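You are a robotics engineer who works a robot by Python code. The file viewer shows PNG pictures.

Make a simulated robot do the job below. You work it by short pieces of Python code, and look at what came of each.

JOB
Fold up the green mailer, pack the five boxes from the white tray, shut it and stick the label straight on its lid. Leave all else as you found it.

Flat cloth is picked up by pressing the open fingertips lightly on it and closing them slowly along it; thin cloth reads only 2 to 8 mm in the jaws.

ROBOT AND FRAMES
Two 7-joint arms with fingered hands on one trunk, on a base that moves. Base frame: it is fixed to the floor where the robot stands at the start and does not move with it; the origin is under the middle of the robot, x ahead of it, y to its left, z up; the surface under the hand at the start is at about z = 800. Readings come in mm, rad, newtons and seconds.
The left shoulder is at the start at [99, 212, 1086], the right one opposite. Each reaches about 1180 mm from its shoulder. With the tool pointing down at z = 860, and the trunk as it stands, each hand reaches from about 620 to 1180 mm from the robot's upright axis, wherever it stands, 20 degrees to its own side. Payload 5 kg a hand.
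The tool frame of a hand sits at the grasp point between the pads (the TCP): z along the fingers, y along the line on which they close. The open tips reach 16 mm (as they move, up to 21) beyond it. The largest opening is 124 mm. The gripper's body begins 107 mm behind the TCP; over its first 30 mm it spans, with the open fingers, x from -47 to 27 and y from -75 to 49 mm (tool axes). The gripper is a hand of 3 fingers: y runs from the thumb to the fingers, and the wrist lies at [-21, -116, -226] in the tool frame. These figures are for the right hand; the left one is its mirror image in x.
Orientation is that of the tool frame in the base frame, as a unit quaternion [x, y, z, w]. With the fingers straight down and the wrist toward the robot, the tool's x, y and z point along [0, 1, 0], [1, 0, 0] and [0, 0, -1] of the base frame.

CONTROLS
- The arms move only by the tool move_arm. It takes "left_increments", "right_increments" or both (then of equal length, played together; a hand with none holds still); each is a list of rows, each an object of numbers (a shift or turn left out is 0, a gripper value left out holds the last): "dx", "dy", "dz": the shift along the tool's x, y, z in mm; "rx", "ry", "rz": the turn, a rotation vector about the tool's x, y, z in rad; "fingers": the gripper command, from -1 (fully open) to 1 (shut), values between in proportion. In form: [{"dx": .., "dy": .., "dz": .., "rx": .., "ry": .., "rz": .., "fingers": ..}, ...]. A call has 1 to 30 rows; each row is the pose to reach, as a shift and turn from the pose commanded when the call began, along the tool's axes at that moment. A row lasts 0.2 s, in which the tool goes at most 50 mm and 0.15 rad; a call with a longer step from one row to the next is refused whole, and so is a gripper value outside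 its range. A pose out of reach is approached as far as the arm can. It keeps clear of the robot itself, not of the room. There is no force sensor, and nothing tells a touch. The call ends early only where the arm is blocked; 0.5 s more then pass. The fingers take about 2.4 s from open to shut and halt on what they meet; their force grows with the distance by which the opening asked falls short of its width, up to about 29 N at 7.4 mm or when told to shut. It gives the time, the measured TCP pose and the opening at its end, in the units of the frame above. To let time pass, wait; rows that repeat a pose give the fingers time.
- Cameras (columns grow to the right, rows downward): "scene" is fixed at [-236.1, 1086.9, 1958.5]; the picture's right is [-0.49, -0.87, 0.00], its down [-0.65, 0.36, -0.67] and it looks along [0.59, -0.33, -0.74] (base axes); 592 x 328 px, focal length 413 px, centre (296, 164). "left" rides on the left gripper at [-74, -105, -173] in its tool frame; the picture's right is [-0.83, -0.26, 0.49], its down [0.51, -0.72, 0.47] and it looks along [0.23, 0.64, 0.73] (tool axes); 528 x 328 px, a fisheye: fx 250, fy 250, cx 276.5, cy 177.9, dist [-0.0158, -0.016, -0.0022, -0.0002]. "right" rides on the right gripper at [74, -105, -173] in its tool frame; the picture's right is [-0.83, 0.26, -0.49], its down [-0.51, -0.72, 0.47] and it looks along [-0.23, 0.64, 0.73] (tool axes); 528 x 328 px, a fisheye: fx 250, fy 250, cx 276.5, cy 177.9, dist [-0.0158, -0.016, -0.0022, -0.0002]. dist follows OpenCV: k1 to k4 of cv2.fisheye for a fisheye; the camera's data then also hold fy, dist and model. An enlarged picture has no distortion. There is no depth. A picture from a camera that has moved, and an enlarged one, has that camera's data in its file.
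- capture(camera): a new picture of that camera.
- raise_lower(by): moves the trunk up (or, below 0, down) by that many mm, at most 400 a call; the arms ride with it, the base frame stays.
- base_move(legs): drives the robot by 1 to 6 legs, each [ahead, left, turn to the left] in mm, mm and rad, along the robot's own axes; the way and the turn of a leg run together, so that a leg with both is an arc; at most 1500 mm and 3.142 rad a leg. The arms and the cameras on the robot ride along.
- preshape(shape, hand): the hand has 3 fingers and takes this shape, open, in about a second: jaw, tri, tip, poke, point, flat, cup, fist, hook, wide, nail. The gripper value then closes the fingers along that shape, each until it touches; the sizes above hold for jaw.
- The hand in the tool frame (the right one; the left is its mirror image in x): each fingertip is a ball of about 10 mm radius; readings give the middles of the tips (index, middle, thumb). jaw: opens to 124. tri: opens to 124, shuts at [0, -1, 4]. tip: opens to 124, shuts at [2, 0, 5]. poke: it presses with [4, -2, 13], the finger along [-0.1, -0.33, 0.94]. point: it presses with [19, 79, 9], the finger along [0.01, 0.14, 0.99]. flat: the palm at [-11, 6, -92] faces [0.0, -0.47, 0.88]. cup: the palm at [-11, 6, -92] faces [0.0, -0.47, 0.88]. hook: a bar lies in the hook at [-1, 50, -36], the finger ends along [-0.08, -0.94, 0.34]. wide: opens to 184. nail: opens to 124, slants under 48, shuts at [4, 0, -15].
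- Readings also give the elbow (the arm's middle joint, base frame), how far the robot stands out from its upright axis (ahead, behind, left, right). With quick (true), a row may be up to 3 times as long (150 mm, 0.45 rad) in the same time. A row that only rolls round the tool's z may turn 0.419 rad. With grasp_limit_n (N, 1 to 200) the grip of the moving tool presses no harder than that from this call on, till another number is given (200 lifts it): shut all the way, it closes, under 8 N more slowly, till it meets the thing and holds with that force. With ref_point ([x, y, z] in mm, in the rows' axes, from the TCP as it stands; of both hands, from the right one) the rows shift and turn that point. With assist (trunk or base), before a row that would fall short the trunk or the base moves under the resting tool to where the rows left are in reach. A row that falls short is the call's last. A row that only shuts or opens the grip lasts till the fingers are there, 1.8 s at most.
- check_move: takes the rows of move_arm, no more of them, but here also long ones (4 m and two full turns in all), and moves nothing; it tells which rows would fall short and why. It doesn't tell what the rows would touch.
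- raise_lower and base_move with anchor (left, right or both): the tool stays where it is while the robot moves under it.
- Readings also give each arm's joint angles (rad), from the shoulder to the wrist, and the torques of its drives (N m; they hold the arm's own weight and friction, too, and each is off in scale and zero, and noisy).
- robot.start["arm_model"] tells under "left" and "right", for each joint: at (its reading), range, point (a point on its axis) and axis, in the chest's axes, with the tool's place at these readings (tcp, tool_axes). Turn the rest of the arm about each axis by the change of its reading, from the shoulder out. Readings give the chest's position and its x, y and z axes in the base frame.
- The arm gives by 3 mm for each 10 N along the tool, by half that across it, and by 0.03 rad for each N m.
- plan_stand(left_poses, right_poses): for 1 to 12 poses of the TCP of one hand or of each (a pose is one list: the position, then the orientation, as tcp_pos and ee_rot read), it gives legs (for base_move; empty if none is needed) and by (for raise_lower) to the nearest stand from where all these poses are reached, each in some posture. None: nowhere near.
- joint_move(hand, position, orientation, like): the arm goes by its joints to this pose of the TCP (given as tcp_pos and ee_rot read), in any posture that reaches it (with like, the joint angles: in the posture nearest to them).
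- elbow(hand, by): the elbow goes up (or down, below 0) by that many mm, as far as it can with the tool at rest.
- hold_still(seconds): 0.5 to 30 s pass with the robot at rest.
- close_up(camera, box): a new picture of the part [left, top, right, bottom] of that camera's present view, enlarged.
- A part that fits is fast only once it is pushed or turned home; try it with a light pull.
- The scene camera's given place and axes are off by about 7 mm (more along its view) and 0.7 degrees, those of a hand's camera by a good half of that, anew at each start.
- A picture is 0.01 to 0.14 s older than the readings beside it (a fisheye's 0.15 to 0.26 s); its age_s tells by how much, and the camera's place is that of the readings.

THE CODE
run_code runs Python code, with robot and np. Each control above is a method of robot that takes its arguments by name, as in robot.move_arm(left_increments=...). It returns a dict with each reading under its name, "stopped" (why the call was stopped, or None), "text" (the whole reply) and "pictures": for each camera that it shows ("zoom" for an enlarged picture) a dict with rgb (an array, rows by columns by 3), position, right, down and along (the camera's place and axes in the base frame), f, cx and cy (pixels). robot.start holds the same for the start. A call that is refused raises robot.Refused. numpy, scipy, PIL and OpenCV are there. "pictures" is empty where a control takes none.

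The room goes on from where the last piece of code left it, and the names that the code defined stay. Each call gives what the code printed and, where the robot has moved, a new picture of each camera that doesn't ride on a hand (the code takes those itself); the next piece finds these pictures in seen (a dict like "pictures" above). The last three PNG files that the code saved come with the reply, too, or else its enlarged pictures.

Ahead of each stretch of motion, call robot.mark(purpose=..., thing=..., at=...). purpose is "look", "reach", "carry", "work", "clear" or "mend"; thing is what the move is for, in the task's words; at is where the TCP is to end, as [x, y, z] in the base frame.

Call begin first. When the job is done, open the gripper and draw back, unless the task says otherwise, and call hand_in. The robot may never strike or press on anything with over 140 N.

Request:
begin()

```text
The code runs in /workdir/runs/start0.
time_s: 0.0
left_tcp_pos: [539.1, 644.4, 968.3]
left_ee_rot: [0.707, 0.707, 0.0, -0.001]
left_opening: 123.6
left_shape: jaw
left_fingertips: [[-8.3, 71.0, 3.7], [16.2, 71.4, 4.7], [0.3, -72.5, 2.6]]
left_joint angles: [0.396, 1.145, 0.878, 1.974, 1.307, -1.632, 0.065]
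left_joint torques: [12.52, 34.72, 14.07, 3.29, -0.11, 1.3, -0.2]
left_elbow: [80.5, 659.0, 910.8]
right_tcp_pos: [699.9, 141.1, 936.4]
right_ee_rot: [0.707, 0.708, 0.0, 0.0]
right_opening: 123.7
right_shape: jaw
right_fingertips: [[9.6, 70.6, 3.9], [-15.6, 71.8, 4.9], [0.4, -71.8, 2.2]]
right_joint angles: [1.845, 0.166, -1.025, 1.906, 0.627, -2.011, 1.22]
right_joint torques: [42.68, -7.15, 14.44, 1.11, -1.01, 1.02, 0.88]
right_elbow: [547.8, -261.9, 939.6]
trunk travel left (down, up): [-275.0, 288.0]
robot x, y, heading: [-3.5, -2.9, -0.001]
stands out: [795.0, 297.0, 754.0, 343.0]
chest position: [83.0, 0.1, 1098.3]
chest axes: [[0.8074, 0.0, -0.59], [0.0, 1.0, 0.0], [0.59, 0.0, 0.8074]]
at 0 s; pictures: scene
```

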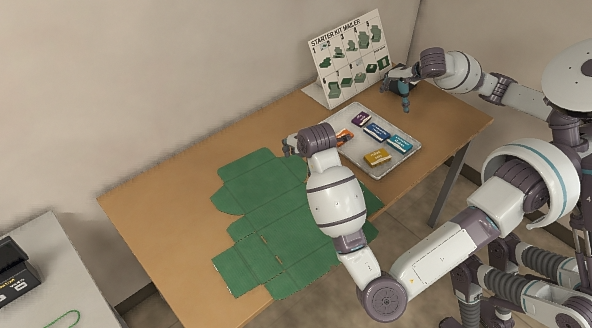

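```python
from PIL import Image
print(robot.start.keys())
def save(pic,name,scale=1):
    im=Image.fromarray(np.asarray(pic['rgb']).astype('uint8'))
    if scale!=1: im=im.resize((int(im.width*scale),int(im.height*scale)),Image.LANCZOS)
    im.save(name)
r=robot.close_up(camera='scene',box=[295,5,405,115]); print(r['text']); z1=r['pictures']['zoom']; print(z1['rgb'].shape); save(z1,'z1.png')
r=robot.close_up(camera='scene',box=[190,130,400,310]); z2=r['pictures']['zoom']; save(z2,'z2.png')
r=robot.close_up(camera='scene',box=[320,50,440,190]); z3=r['pictures']['zoom']; save(z3,'z3.png')
print({k:v for k,v in z1.items() if k!='rgb'})
print(robot.start['arm_model'])
```

```text
dict_keys(['stopped', 'text', 'time_s', 'left_tcp_pos', 'left_ee_rot', 'left_opening', 'left_shape', 'left_fingertips', 'left_joint angles', 'left_joint torques', 'left_elbow', 'right_tcp_pos', 'right_ee_rot', 'right_opening', 'right_shape', 'right_fingertips', 'right_joint angles', 'right_joint torques', 'right_elbow', 'trunk travel left (down, up)', 'robot x, y, heading', 'stands out', 'chest position', 'chest axes', 'pictures', 'arm_model'])
2.98 times; it has an f, cx and cy of its own
(328, 592, 3)
{'position': array([-236.1, 1086.9, 1958.5]), 'right': array([-0.4858, -0.8741,  0.    ]), 'down': array([-0.6484,  0.3604, -0.6706]), 'along': array([ 0.5862, -0.3258, -0.7418]), 'f': 1230.5, 'cx': 135.0, 'cy': 474.1, 'age_s': 0.094}
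{'left': {'at': [0.39567, 1.14563, 0.8786, 1.97362, 1.30778, -1.63101, 0.0651], 'range': [[-1.15192, 2.96706], [-0.40143, 2.56563], [-2.56563, 2.56563], [0.03491, 2.51327], [-2.86234, 2.86234], [-2.00713, 2.00713], [-3.00197, 3.00197]], 'point': [[20.0, 127.9, 0.0], [20.0, 211.7, 0.0], [42.8, 342.5, -54.6], [107.5, 658.9, -150.0], [149.9, 684.3, -12.9], [219.2, 664.8, 278.7], [271.8, 664.8, 262.7]], 'axis': [[0.0, -1.0, 0.0], [0.9228, 0.0, 0.3854], [-0.159, -0.9109, 0.3807], [0.9344, -0.2633, -0.2399], [-0.2309, 0.0649, -0.9708], [-0.0189, -0.9979, -0.0622], [-0.9571, 0.0, 0.2897]], 'slides': [False, False, False, False, False, False, False], 'tcp': [445.7, 643.5, 164.9], 'tool_axes': [[0.0001, 1.0, 0.0], [0.8074, -0.0001, 0.59], [0.59, 0.0, -0.8074]]}, 'right': {'at': [1.84411, 0.16493, -1.02416, 1.90538, 0.62692, -2.0101, 1.21964], 'range': [[-1.15192, 2.96706], [-0.40143, 2.56563], [-2.56563, 2.56563], [0.03491, 2.51327], [-2.86234, 2.86234], [-2.00713, 2.00713], [-3.00197, 3.00197]], 'point': [[20.0, -128.0, 0.0], [20.0, -211.7, 0.0], [156.3, -235.3, 38.2], [474.2, -260.0, 146.7], [461.6, -135.6, 221.6], [366.4, 119.7, 348.1], [419.1, 119.7, 332.1]], 'axis': [[0.0, -1.0, 0.0], [0.27, 0.0, -0.9629], [0.9498, -0.1642, 0.2663], [-0.3128, -0.5127, 0.7995], [-0.3168, 0.8499, 0.4211], [0.272, -0.3439, 0.8988], [0.9571, 0.0, -0.2897]], 'slides': [False, False, False, False, False, False, False], 'tcp': [593.0, 141.0, 234.3], 'tool_axes': [[0.0, 1.0, -0.0001], [0.8074, 0.0, 0.59], [0.59, -0.0001, -0.8074]]}}
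at 0 s; pictures: z1.png, z2.png, z3.png
```

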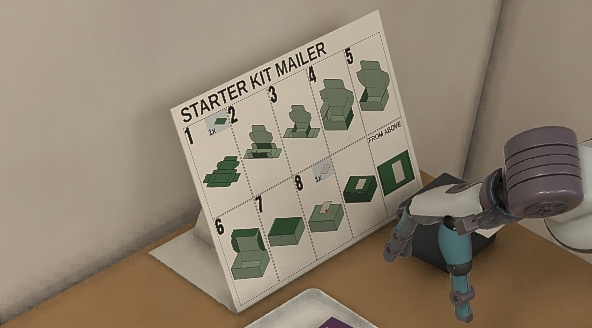

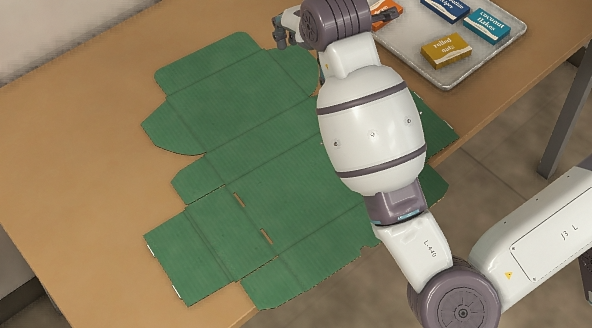

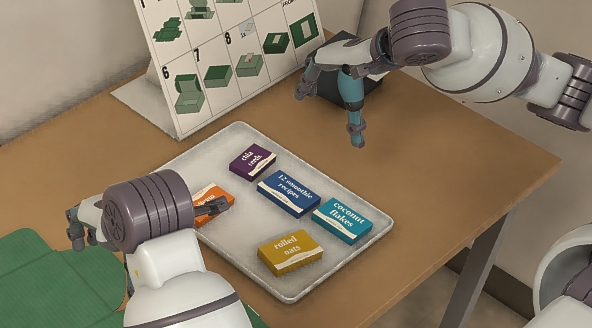

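```python
r=robot.close_up(camera='scene',box=[305,20,395,70]); save(r['pictures']['zoom'],'z1.png',2); print(r['text'])
r=robot.close_up(camera='scene',box=[310,52,400,102]); save(r['pictures']['zoom'],'z2.png',2)
L=robot.capture(camera='left')['pictures']['left']; R=robot.capture(camera='right')['pictures']['right']
im=np.vstack([L['rgb'],R['rgb']]); Image.fromarray(im).resize((1056,1312),Image.LANCZOS).save('z3.png')
print({k:v for k,v in L.items() if k!='rgb'});print({k:v for k,v in R.items() if k!='rgb'})
```

```text
6.56 times; it has an f, cx and cy of its own
{'position': array([ 436.7,  569.9, 1141.3]), 'right': array([-0.2625, -0.8297, -0.4927]), 'down': array([-0.7206,  0.5081, -0.4718]), 'along': array([ 0.6418,  0.2312, -0.7312]), 'f': 250.0, 'cx': 276.5, 'cy': 177.9, 'fy': 250.0, 'dist': array([-0.0158, -0.016 , -0.0022, -0.0002]), 'model': 'fisheye', 'age_s': 0.21}
{'position': array([ 594.6,  213.5, 1110.4]), 'right': array([ 0.2607, -0.831 ,  0.4915]), 'down': array([-0.7215, -0.5059, -0.4727]), 'along': array([ 0.6415, -0.2315, -0.7314]), 'f': 250.0, 'cx': 276.5, 'cy': 177.9, 'fy': 250.0, 'dist': array([-0.0158, -0.016 , -0.0022, -0.0002]), 'model': 'fisheye', 'age_s': 0.231}
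at 0 s; pictures: z1.png, z2.png, z3.png
```

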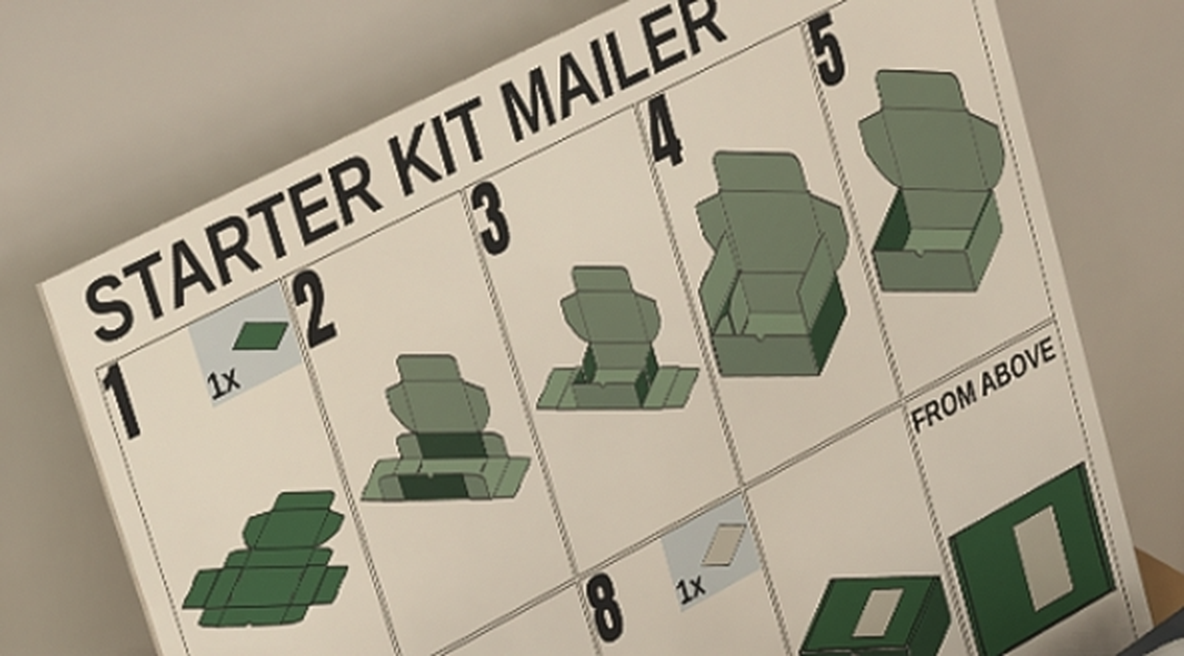

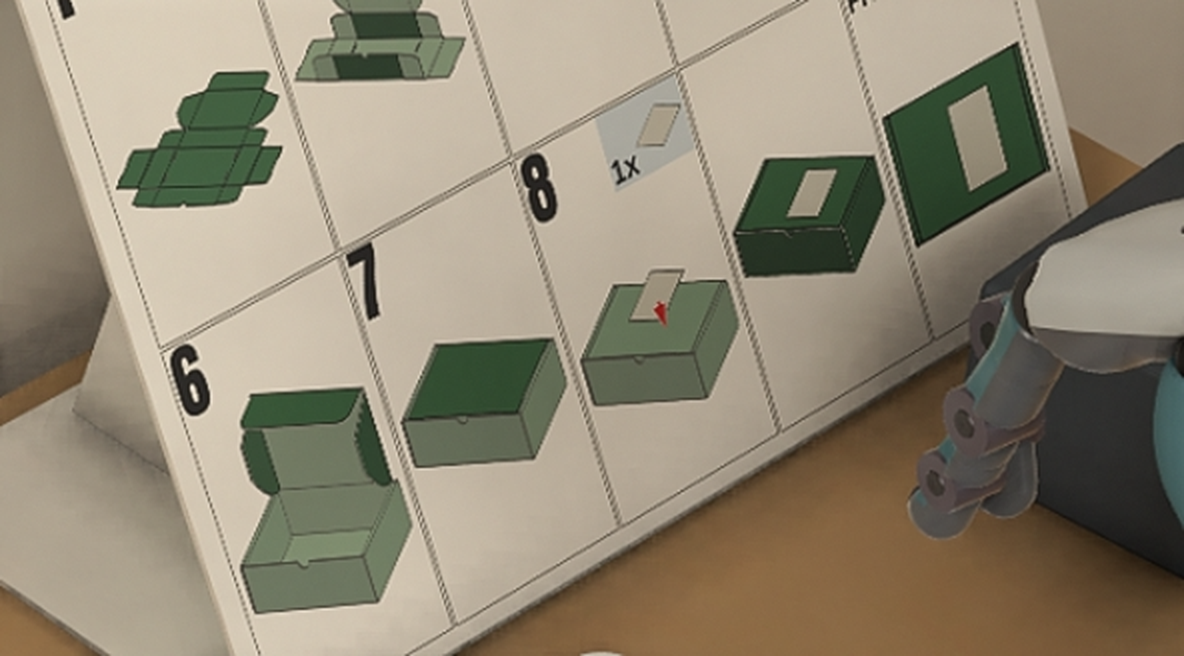

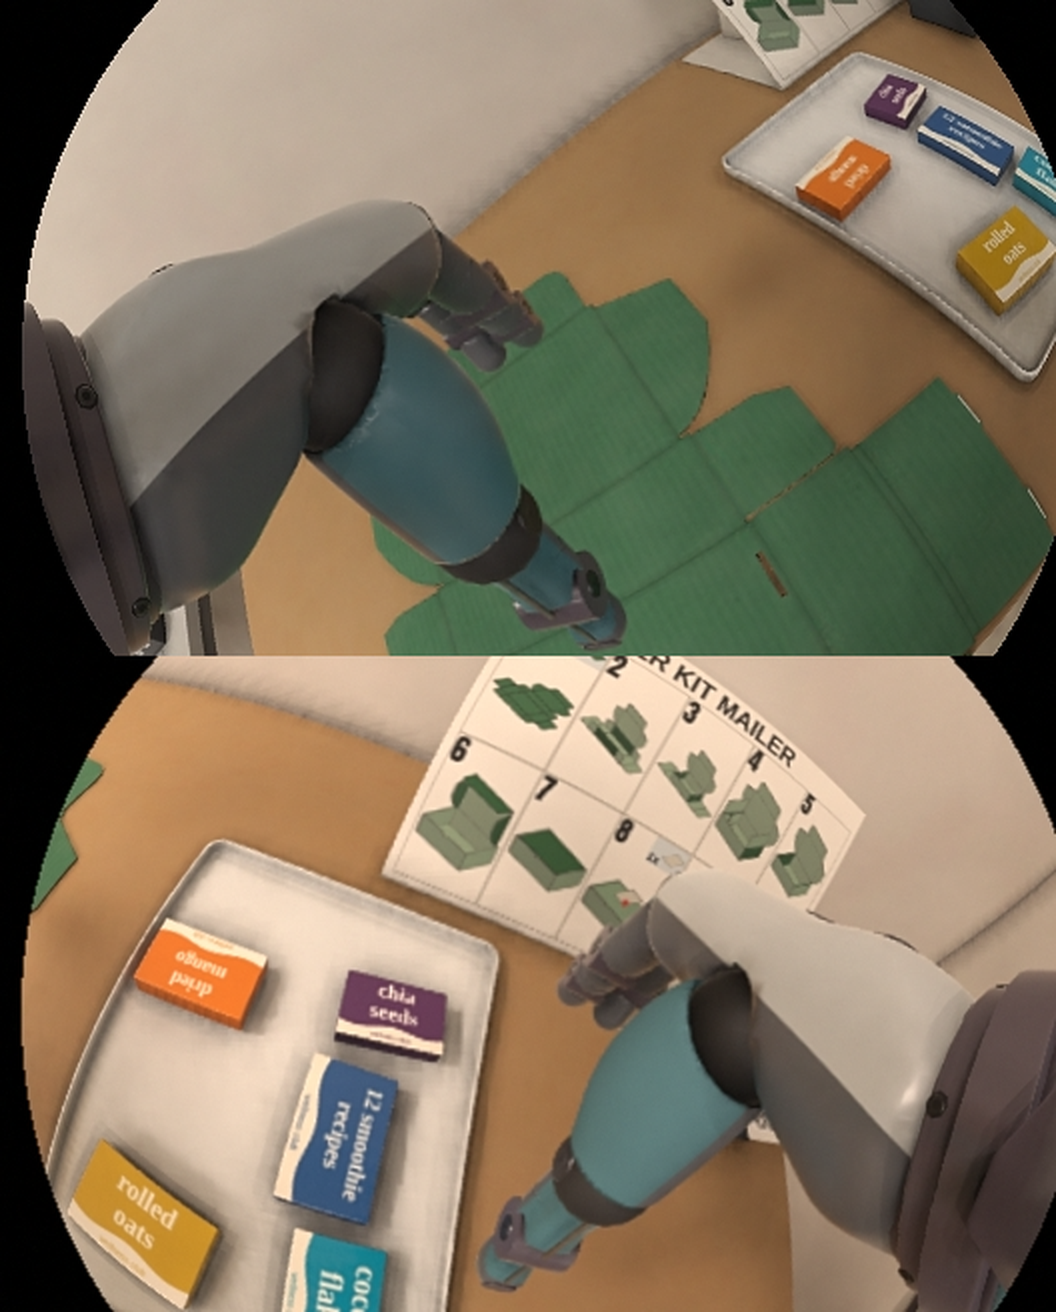

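```python
import cv2
from scipy.spatial.transform import Rotation as Rot
np.set_printoptions(precision=1,suppress=True,linewidth=160)
def proj(pic,P):
    P=np.asarray(P,float); d=P-pic['position']
    x=d@pic['right']; y=d@pic['down']; z=d@pic['along']
    if pic.get('model')=='fisheye':
        r=np.hypot(x,y); th=np.arctan2(r,z); k=pic['dist']
        td=th*(1+k[0]*th**2+k[1]*th**4+k[2]*th**6+k[3]*th**8)
        s=td/np.maximum(r,1e-9)
        u=pic['cx']+pic['f']*x*s; v=pic['cy']+pic['fy']*y*s
        u=np.where(th>1.35,-1e4,u)
    else:
        u=pic['cx']+pic['f']*x/z; v=pic['cy']+pic['f']*y/z
        u=np.where(z<=0,-1e4,u)
    return np.stack([u,v],-1)
def ray(pic,u,v):
    x=(u-pic['cx'])/pic['f']; y=(v-pic['cy'])/pic.get('fy',pic['f'])
    if pic.get('model')=='fisheye':
        td=np.hypot(x,y); k=pic['dist']; th=td
        for i in range(30): th=td/(1+k[0]*th**2+k[1]*th**4+k[2]*th**6+k[3]*th**8)
        s=np.sin(th)/max(td,1e-9); d=x*s*pic['right']+y*s*pic['down']+np.cos(th)*pic['along']
    else: d=x*pic['right']+y*pic['down']+pic['along']
    return d/np.linalg.norm(d)
def hit(pic,u,v,z=800):
    d=ray(pic,u,v); return pic['position']+d*(z-pic['position'][2])/d[2]
def tri(*obs):
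    A=np.zeros((3,3));b=np.zeros(3)
    for pic,u,v in obs:
        d=ray(pic,u,v); M=np.eye(3)-np.outer(d,d); A+=M; b+=M@pic['position']
    p=np.linalg.solve(A,b)
    return p,[np.linalg.norm(np.cross(p-pic['position'],ray(pic,u,v))) for pic,u,v in obs]
def ortho(pics,x0,x1,y0,y1,z=800,s=2,grid=50,name=None):
    xs=x1-np.arange(int((x1-x0)*s))/s; ys=y1-np.arange(int((y1-y0)*s))/s
    X,Y=np.meshgrid(xs,ys,indexing='ij'); P=np.stack([X,Y,np.full_like(X,z)],-1)
    out=np.zeros(X.shape+(3,),np.uint8)
    if isinstance(pics,dict): pics=[pics]
    for pic in pics:
        uv=proj(pic,P).astype(np.float32); h,w=pic['rgb'].shape[:2]
        m=(uv[...,0]>=0)&(uv[...,0]<=w-1)&(uv[...,1]>=0)&(uv[...,1]<=h-1)
        im=cv2.remap(np.ascontiguousarray(pic['rgb']),uv[...,0]-0.0,uv[...,1]-0.0,cv2.INTER_CUBIC)
        out[m]=im[m]
    if grid:
        for x in range(int(np.ceil(x0/grid))*grid,int(x1),grid):
            r_=int((x1-x)*s); cv2.putText(out,str(x),(2,r_+4),0,0.45,(255,255,0),1)
            for y in range(int(np.ceil(y0/grid))*grid,int(y1),grid):
                c=int((y1-y)*s); cv2.drawMarker(out,(c,r_),(255,255,0),cv2.MARKER_CROSS,7,1)
        for y in range(int(np.ceil(y0/grid))*grid,int(y1),grid):
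            c=int((y1-y)*s); cv2.putText(out,str(y),(c-14,12),0,0.45,(255,255,0),1)
    if name: Image.fromarray(out).save(name)
    return out
def tiles(cam,box,w,h):
    ps=[]
    for v in np.arange(box[1],box[3],h-4):
        for u in np.arange(box[0],box[2],w-4):
            W,H=(592,328) if cam=='scene' else (528,328)
            u0=int(min(u,W-w));v0=int(min(v,H-h))
            ps.append(robot.close_up(camera=cam,box=[u0,v0,u0+w,v0+h])['pictures']['zoom'])
    return ps
S0=robot.start['pictures']['scene']
T0=tiles('scene',[190,60,480,310],110,60)
ortho([S0]+T0,300,1050,0,1150,s=1.2,name='z1.png')
L0=L;R0=R
TL0=tiles('left',[170,100,528,328],130,80)
ortho([L]+TL0,350,950,300,950,s=1.8,name='z2.png')
ortho([R],400,1100,-100,600,s=1.5,name='z3.png');
```

```text
at 0 s; pictures: z1.png, z2.png, z3.png
```

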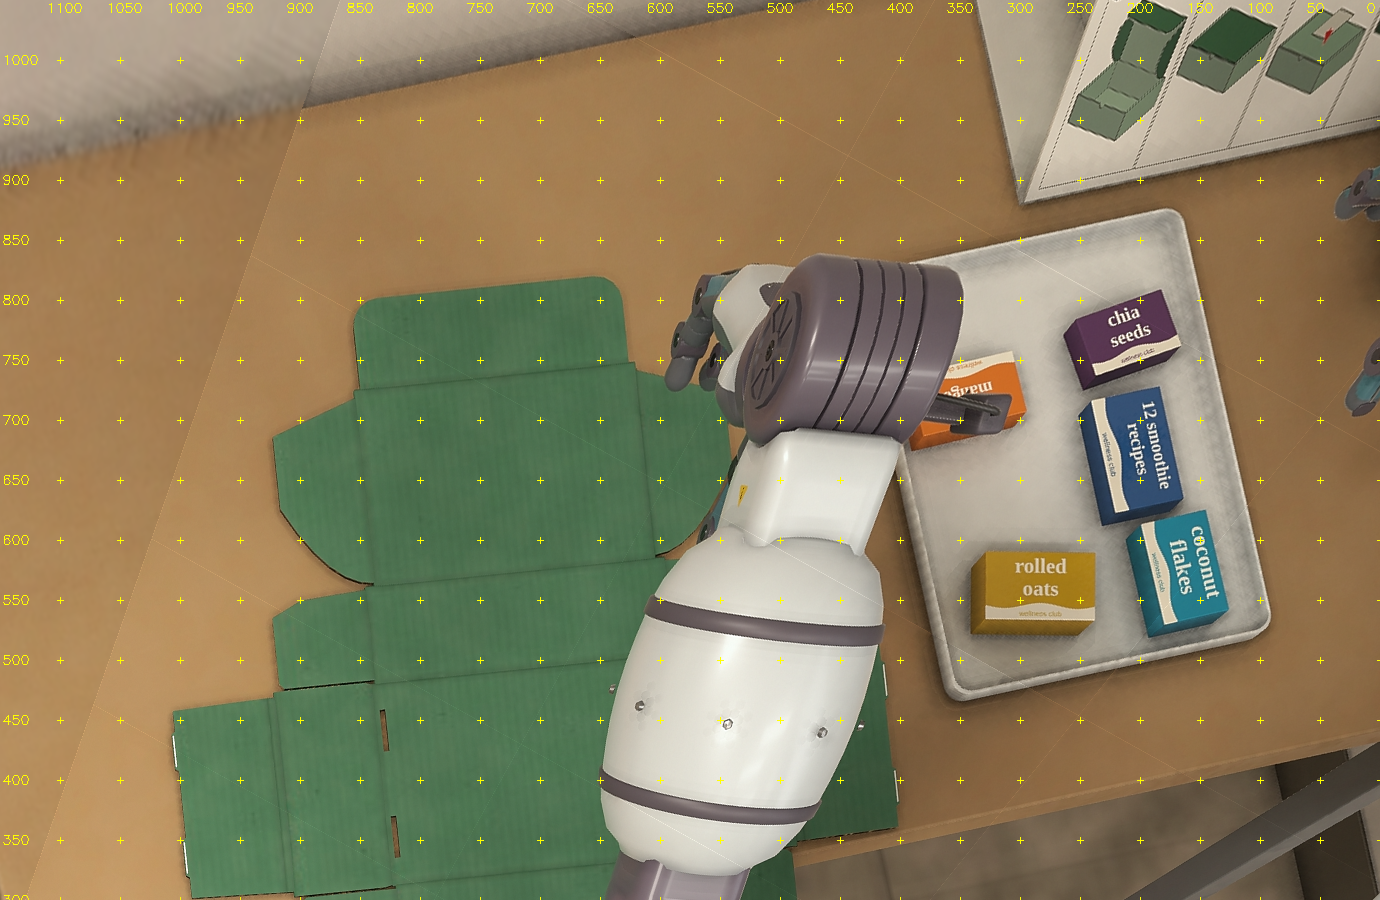

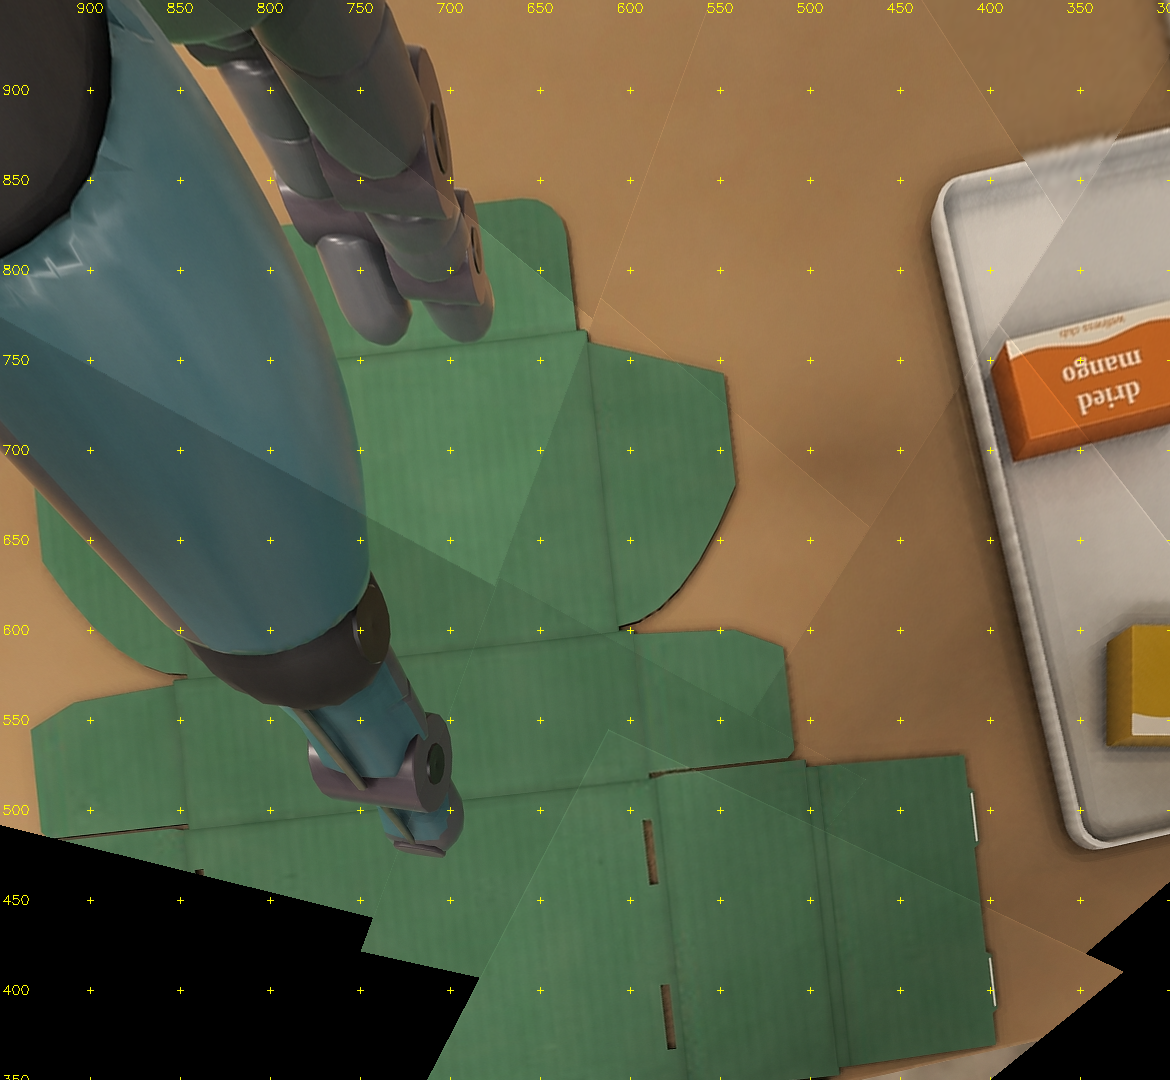

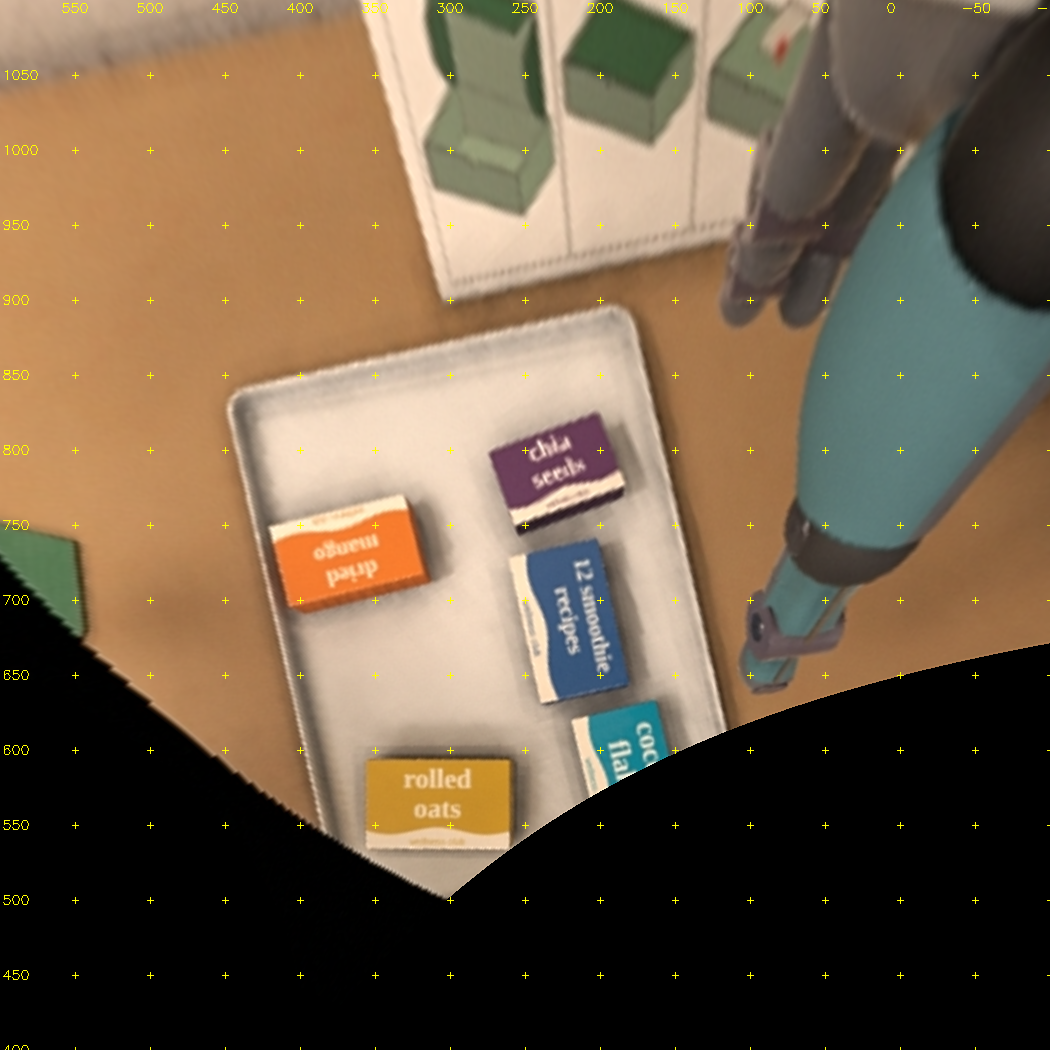

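```python
ortho([S0]+T0,150,850,350,1150,s=1.7,name='z1.png')
r=robot.close_up(camera='scene',box=[370,50,450,110]); save(r['pictures']['zoom'],'z2.png',2)
ortho([S0],0,1400,-500,1600,s=0.65,grid=100,name='z3.png');
```

```text
at 0 s; pictures: z1.png, z2.png, z3.png
```

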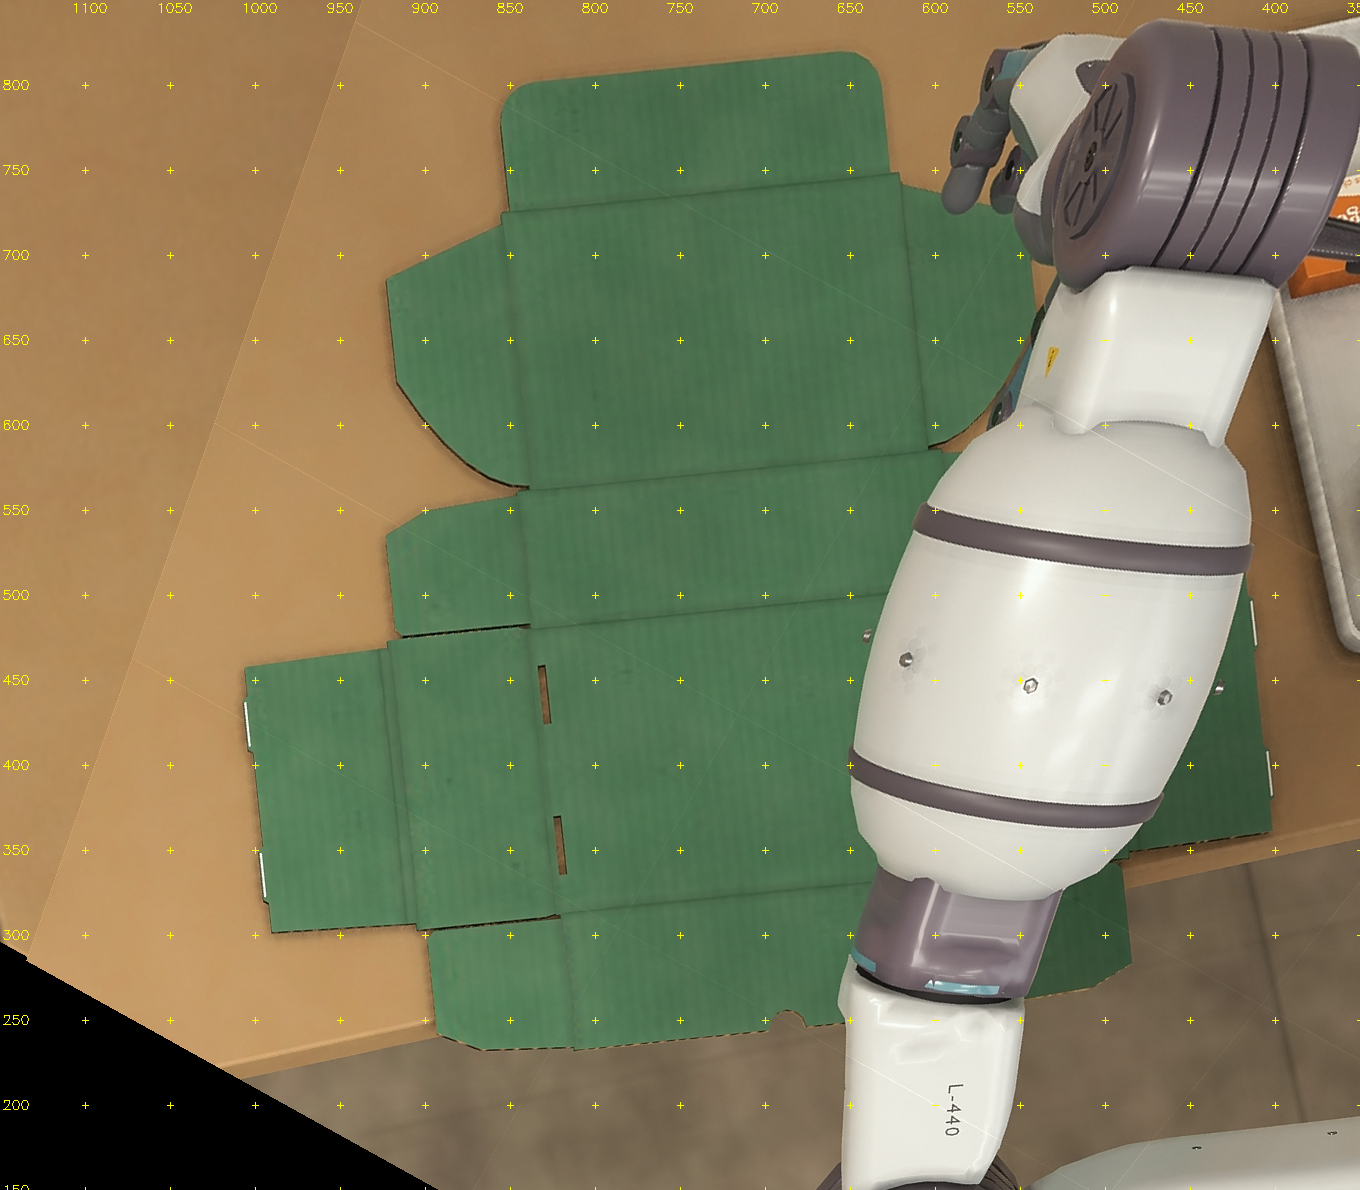

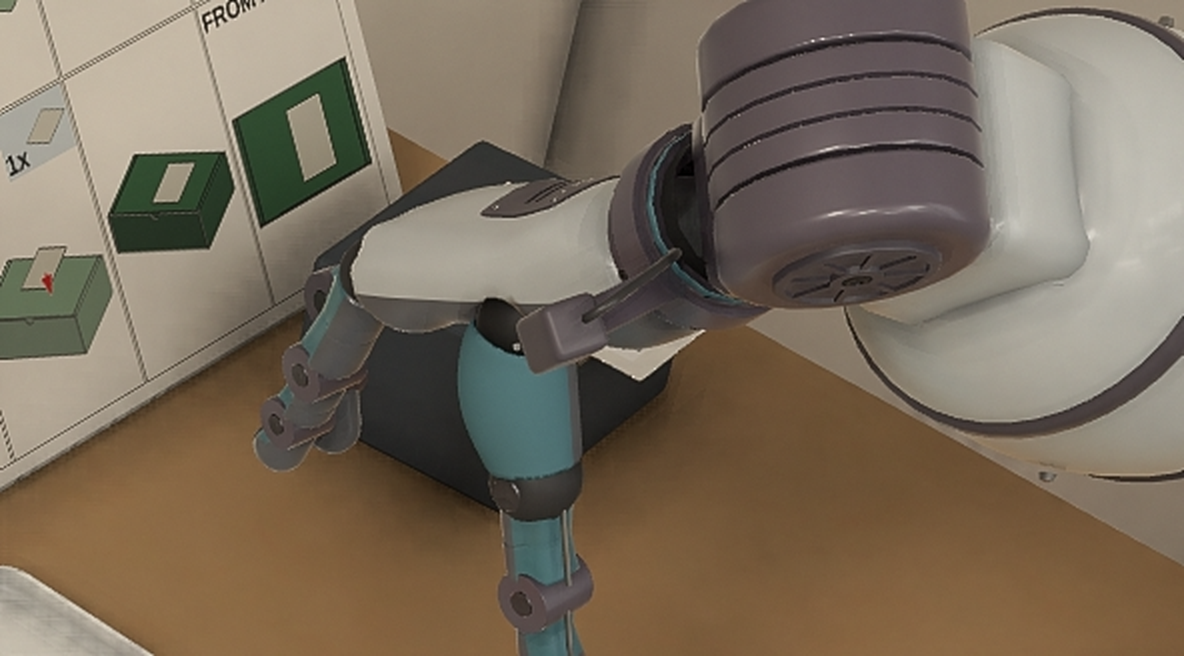

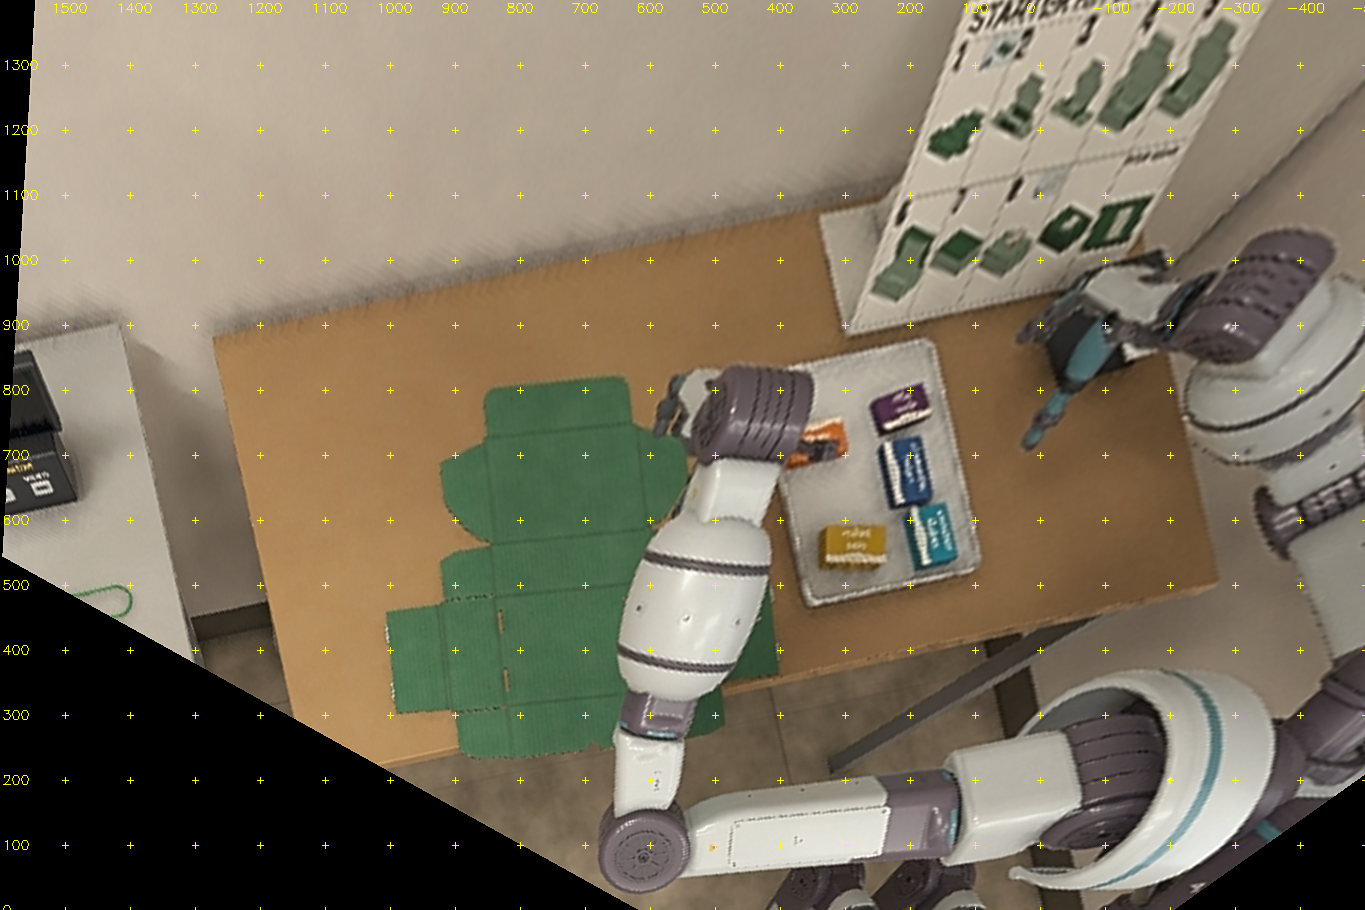

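```python
def cu(cam,box,name=None,scale=2):
    p=robot.close_up(camera=cam,box=[int(b) for b in box])['pictures']['zoom']
    if name: save(p,name,scale)
    return p
a=cu('scene',[200,180,300,236]); b=cu('scene',[205,245,305,301])
Image.fromarray(np.vstack([a['rgb'],b['rgb']])).resize((1184,1312),Image.LANCZOS).save('z1.png')
a=cu('left',[250,270,340,326]); b=cu('left',[205,130,295,186])
Image.fromarray(np.vstack([a['rgb'],b['rgb']])).resize((1056,1312),Image.LANCZOS).save('z2.png')
a=cu('right',[220,265,310,321]); b=cu('right',[260,135,350,191])
Image.fromarray(np.vstack([a['rgb'],b['rgb']])).resize((1056,1312),Image.LANCZOS).save('z3.png')
```

```text
at 0 s; pictures: z1.png, z2.png, z3.png
```

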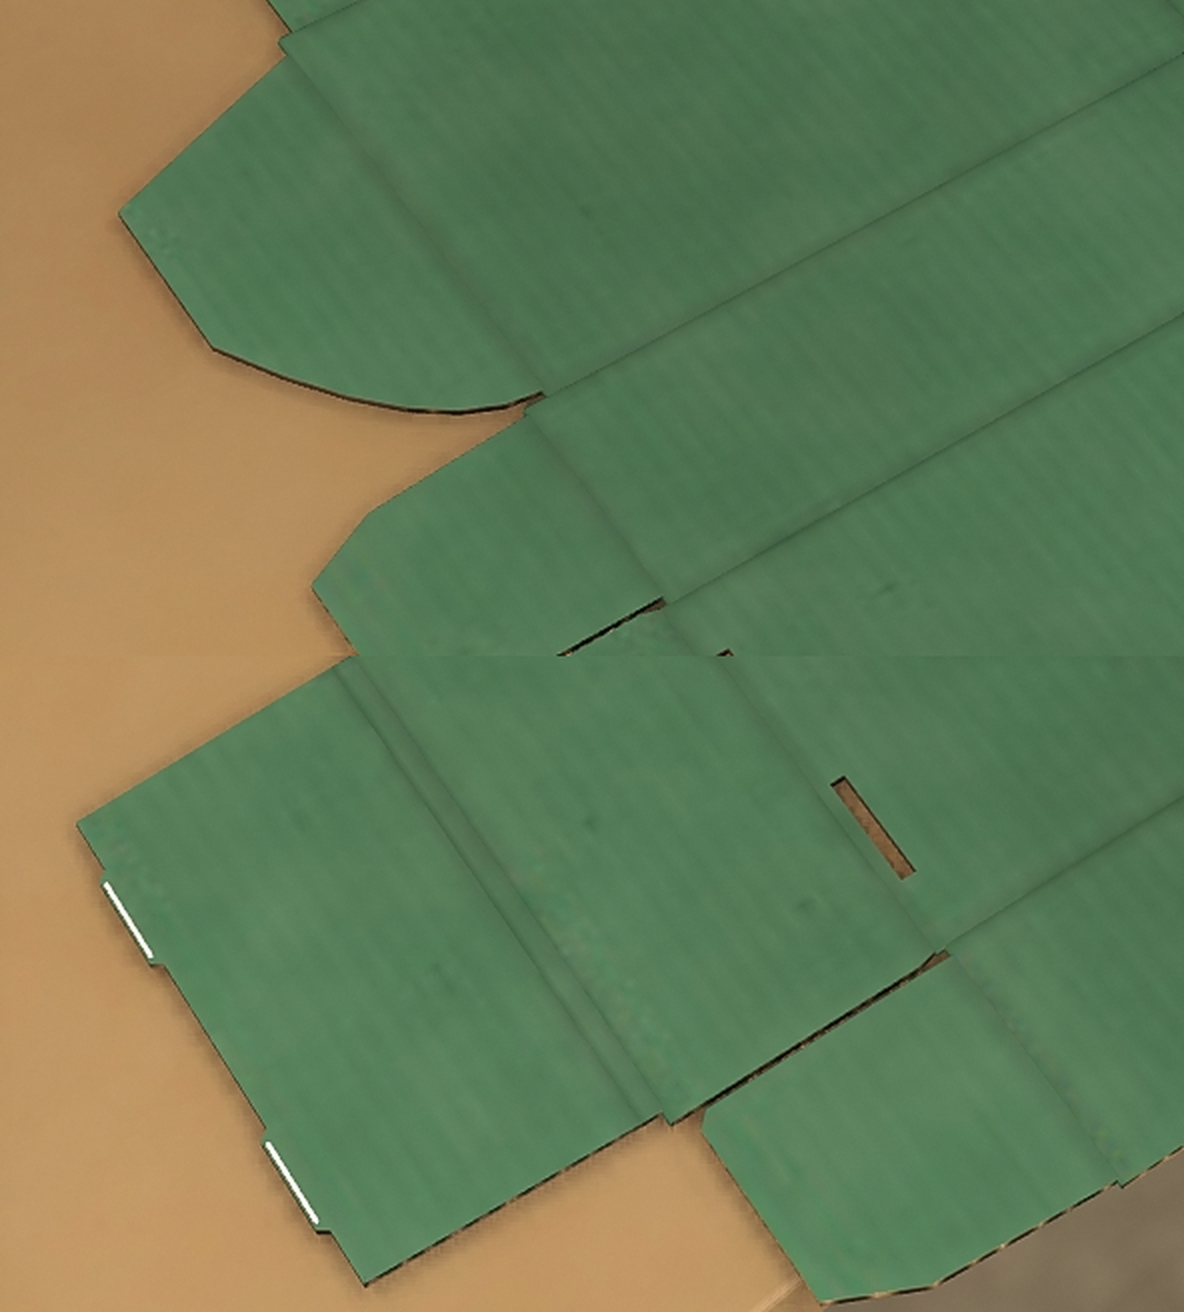

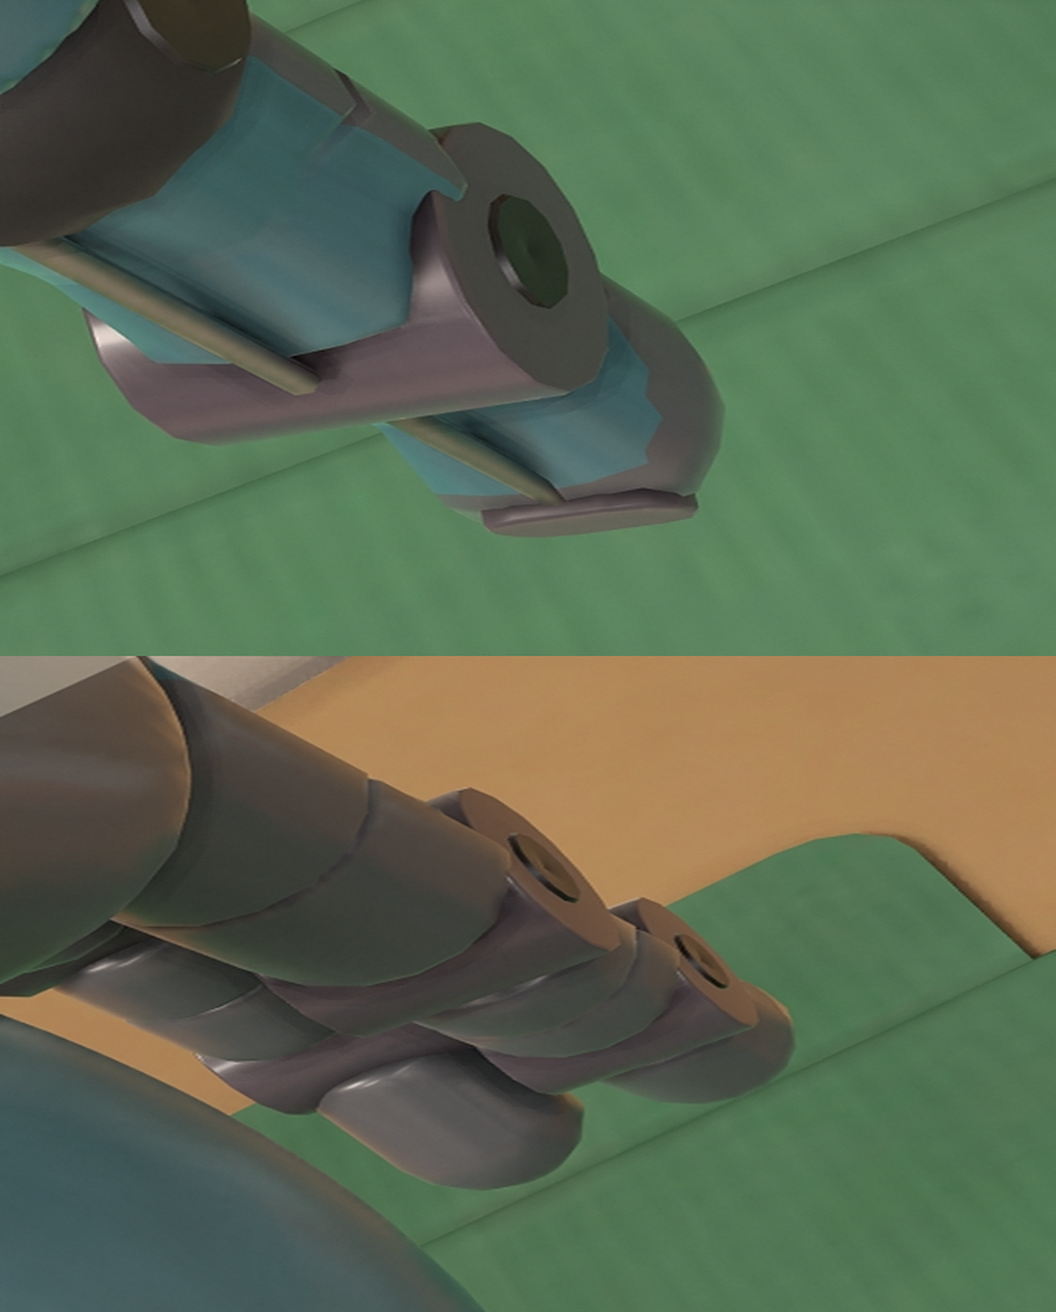

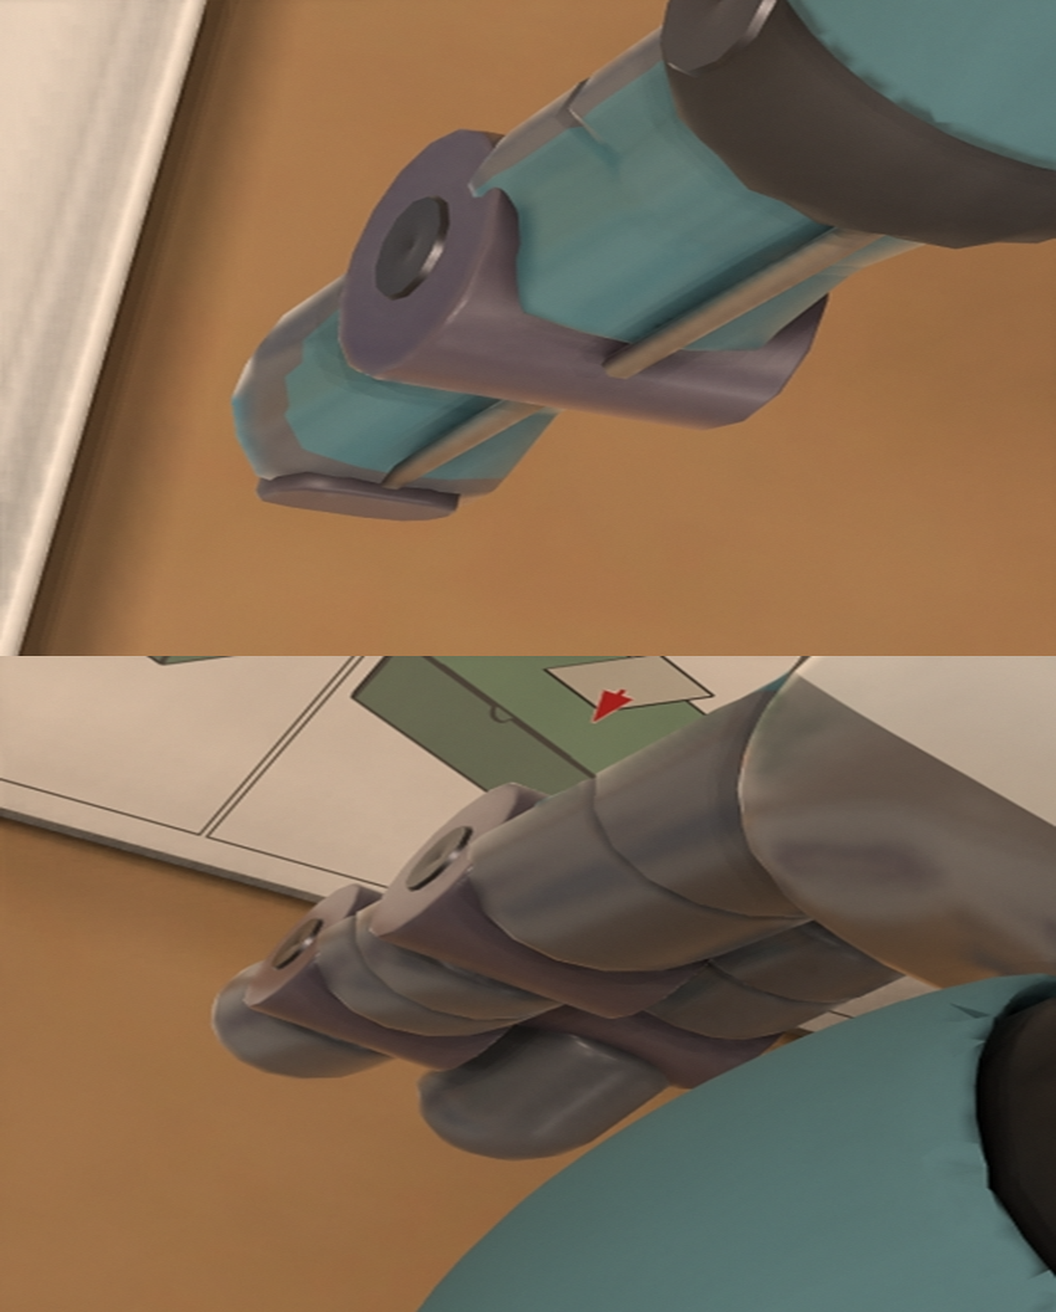

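```python
from scipy.optimize import least_squares
AM=robot.start['arm_model']
def rv(a,t): return Rot.from_rotvec(np.asarray(a,float)/np.linalg.norm(a)*t).as_matrix()
def fk(h,q):
    m=AM[h]; Rm=np.eye(3); t=np.zeros(3); pts=[]; axs=[]
    for i in range(7):
        p=np.array(m['point'][i]); a=np.array(m['axis'][i]); pts.append(Rm@p+t); axs.append(Rm@a)
        Ri=rv(a,q[i]-m['at'][i]); t=Rm@(p-Ri@p)+t; Rm=Rm@Ri
    return Rm@np.array(m['tcp'])+t, Rm@np.array(m['tool_axes']).T, np.array(pts), np.array(axs)
st=robot.start
C=np.array(st['chest axes']).T; cp=np.array(st['chest position'])
for h in ('left','right'):
    p,Rm,pts,axs=fk(h,st[h+'_joint angles']); print(C@p+cp,st[h+'_tcp_pos']); print(np.round(C@Rm,3).tolist()); print((C@pts.T).T+cp)
TR0=tiles('right',[20,20,290,328],130,80)
a=ortho([R0]+TR0,480,1000,80,600,s=2,name='z1.png')
a=ortho([S0]+T0,480,1000,80,600,s=2,name='z2.png')
TL0b=tiles('left',[330,0,528,200],130,80)
a=ortho([L0]+TL0+TL0b,480,1000,80,600,s=2,name='z3.png')
```

```text
[540.  643.5 968. ] [539.1, 644.4, 968.3]
[[-0.0, 1.0, -0.001], [1.0, -0.0, 0.0], [0.0, -0.001, -1.0]]
[[  99.1  128.  1086.5]
 [  99.1  211.8 1086.5]
 [  85.3  342.6 1028.9]
 [  81.3  658.9  913.5]
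 [ 196.4  684.3  999.1]
 [ 424.5  664.8 1193.7]
 [ 457.4  664.8 1149.7]]
[700.1 140.4 937.7] [699.9, 141.1, 936.4]
[[0.001, 1.0, 0.001], [1.0, -0.001, -0.002], [-0.002, 0.001, -1.0]]
[[  99.1 -127.9 1086.5]
 [  99.1 -211.6 1086.5]
 [ 231.8 -235.4 1037.1]
 [ 552.5 -260.4  937.4]
 [ 586.5 -135.9 1005.2]
 [ 584.1  119.5 1163.2]
 [ 617.3  119.4 1119.2]]
at 0 s; pictures: z1.png, z2.png, z3.png
```

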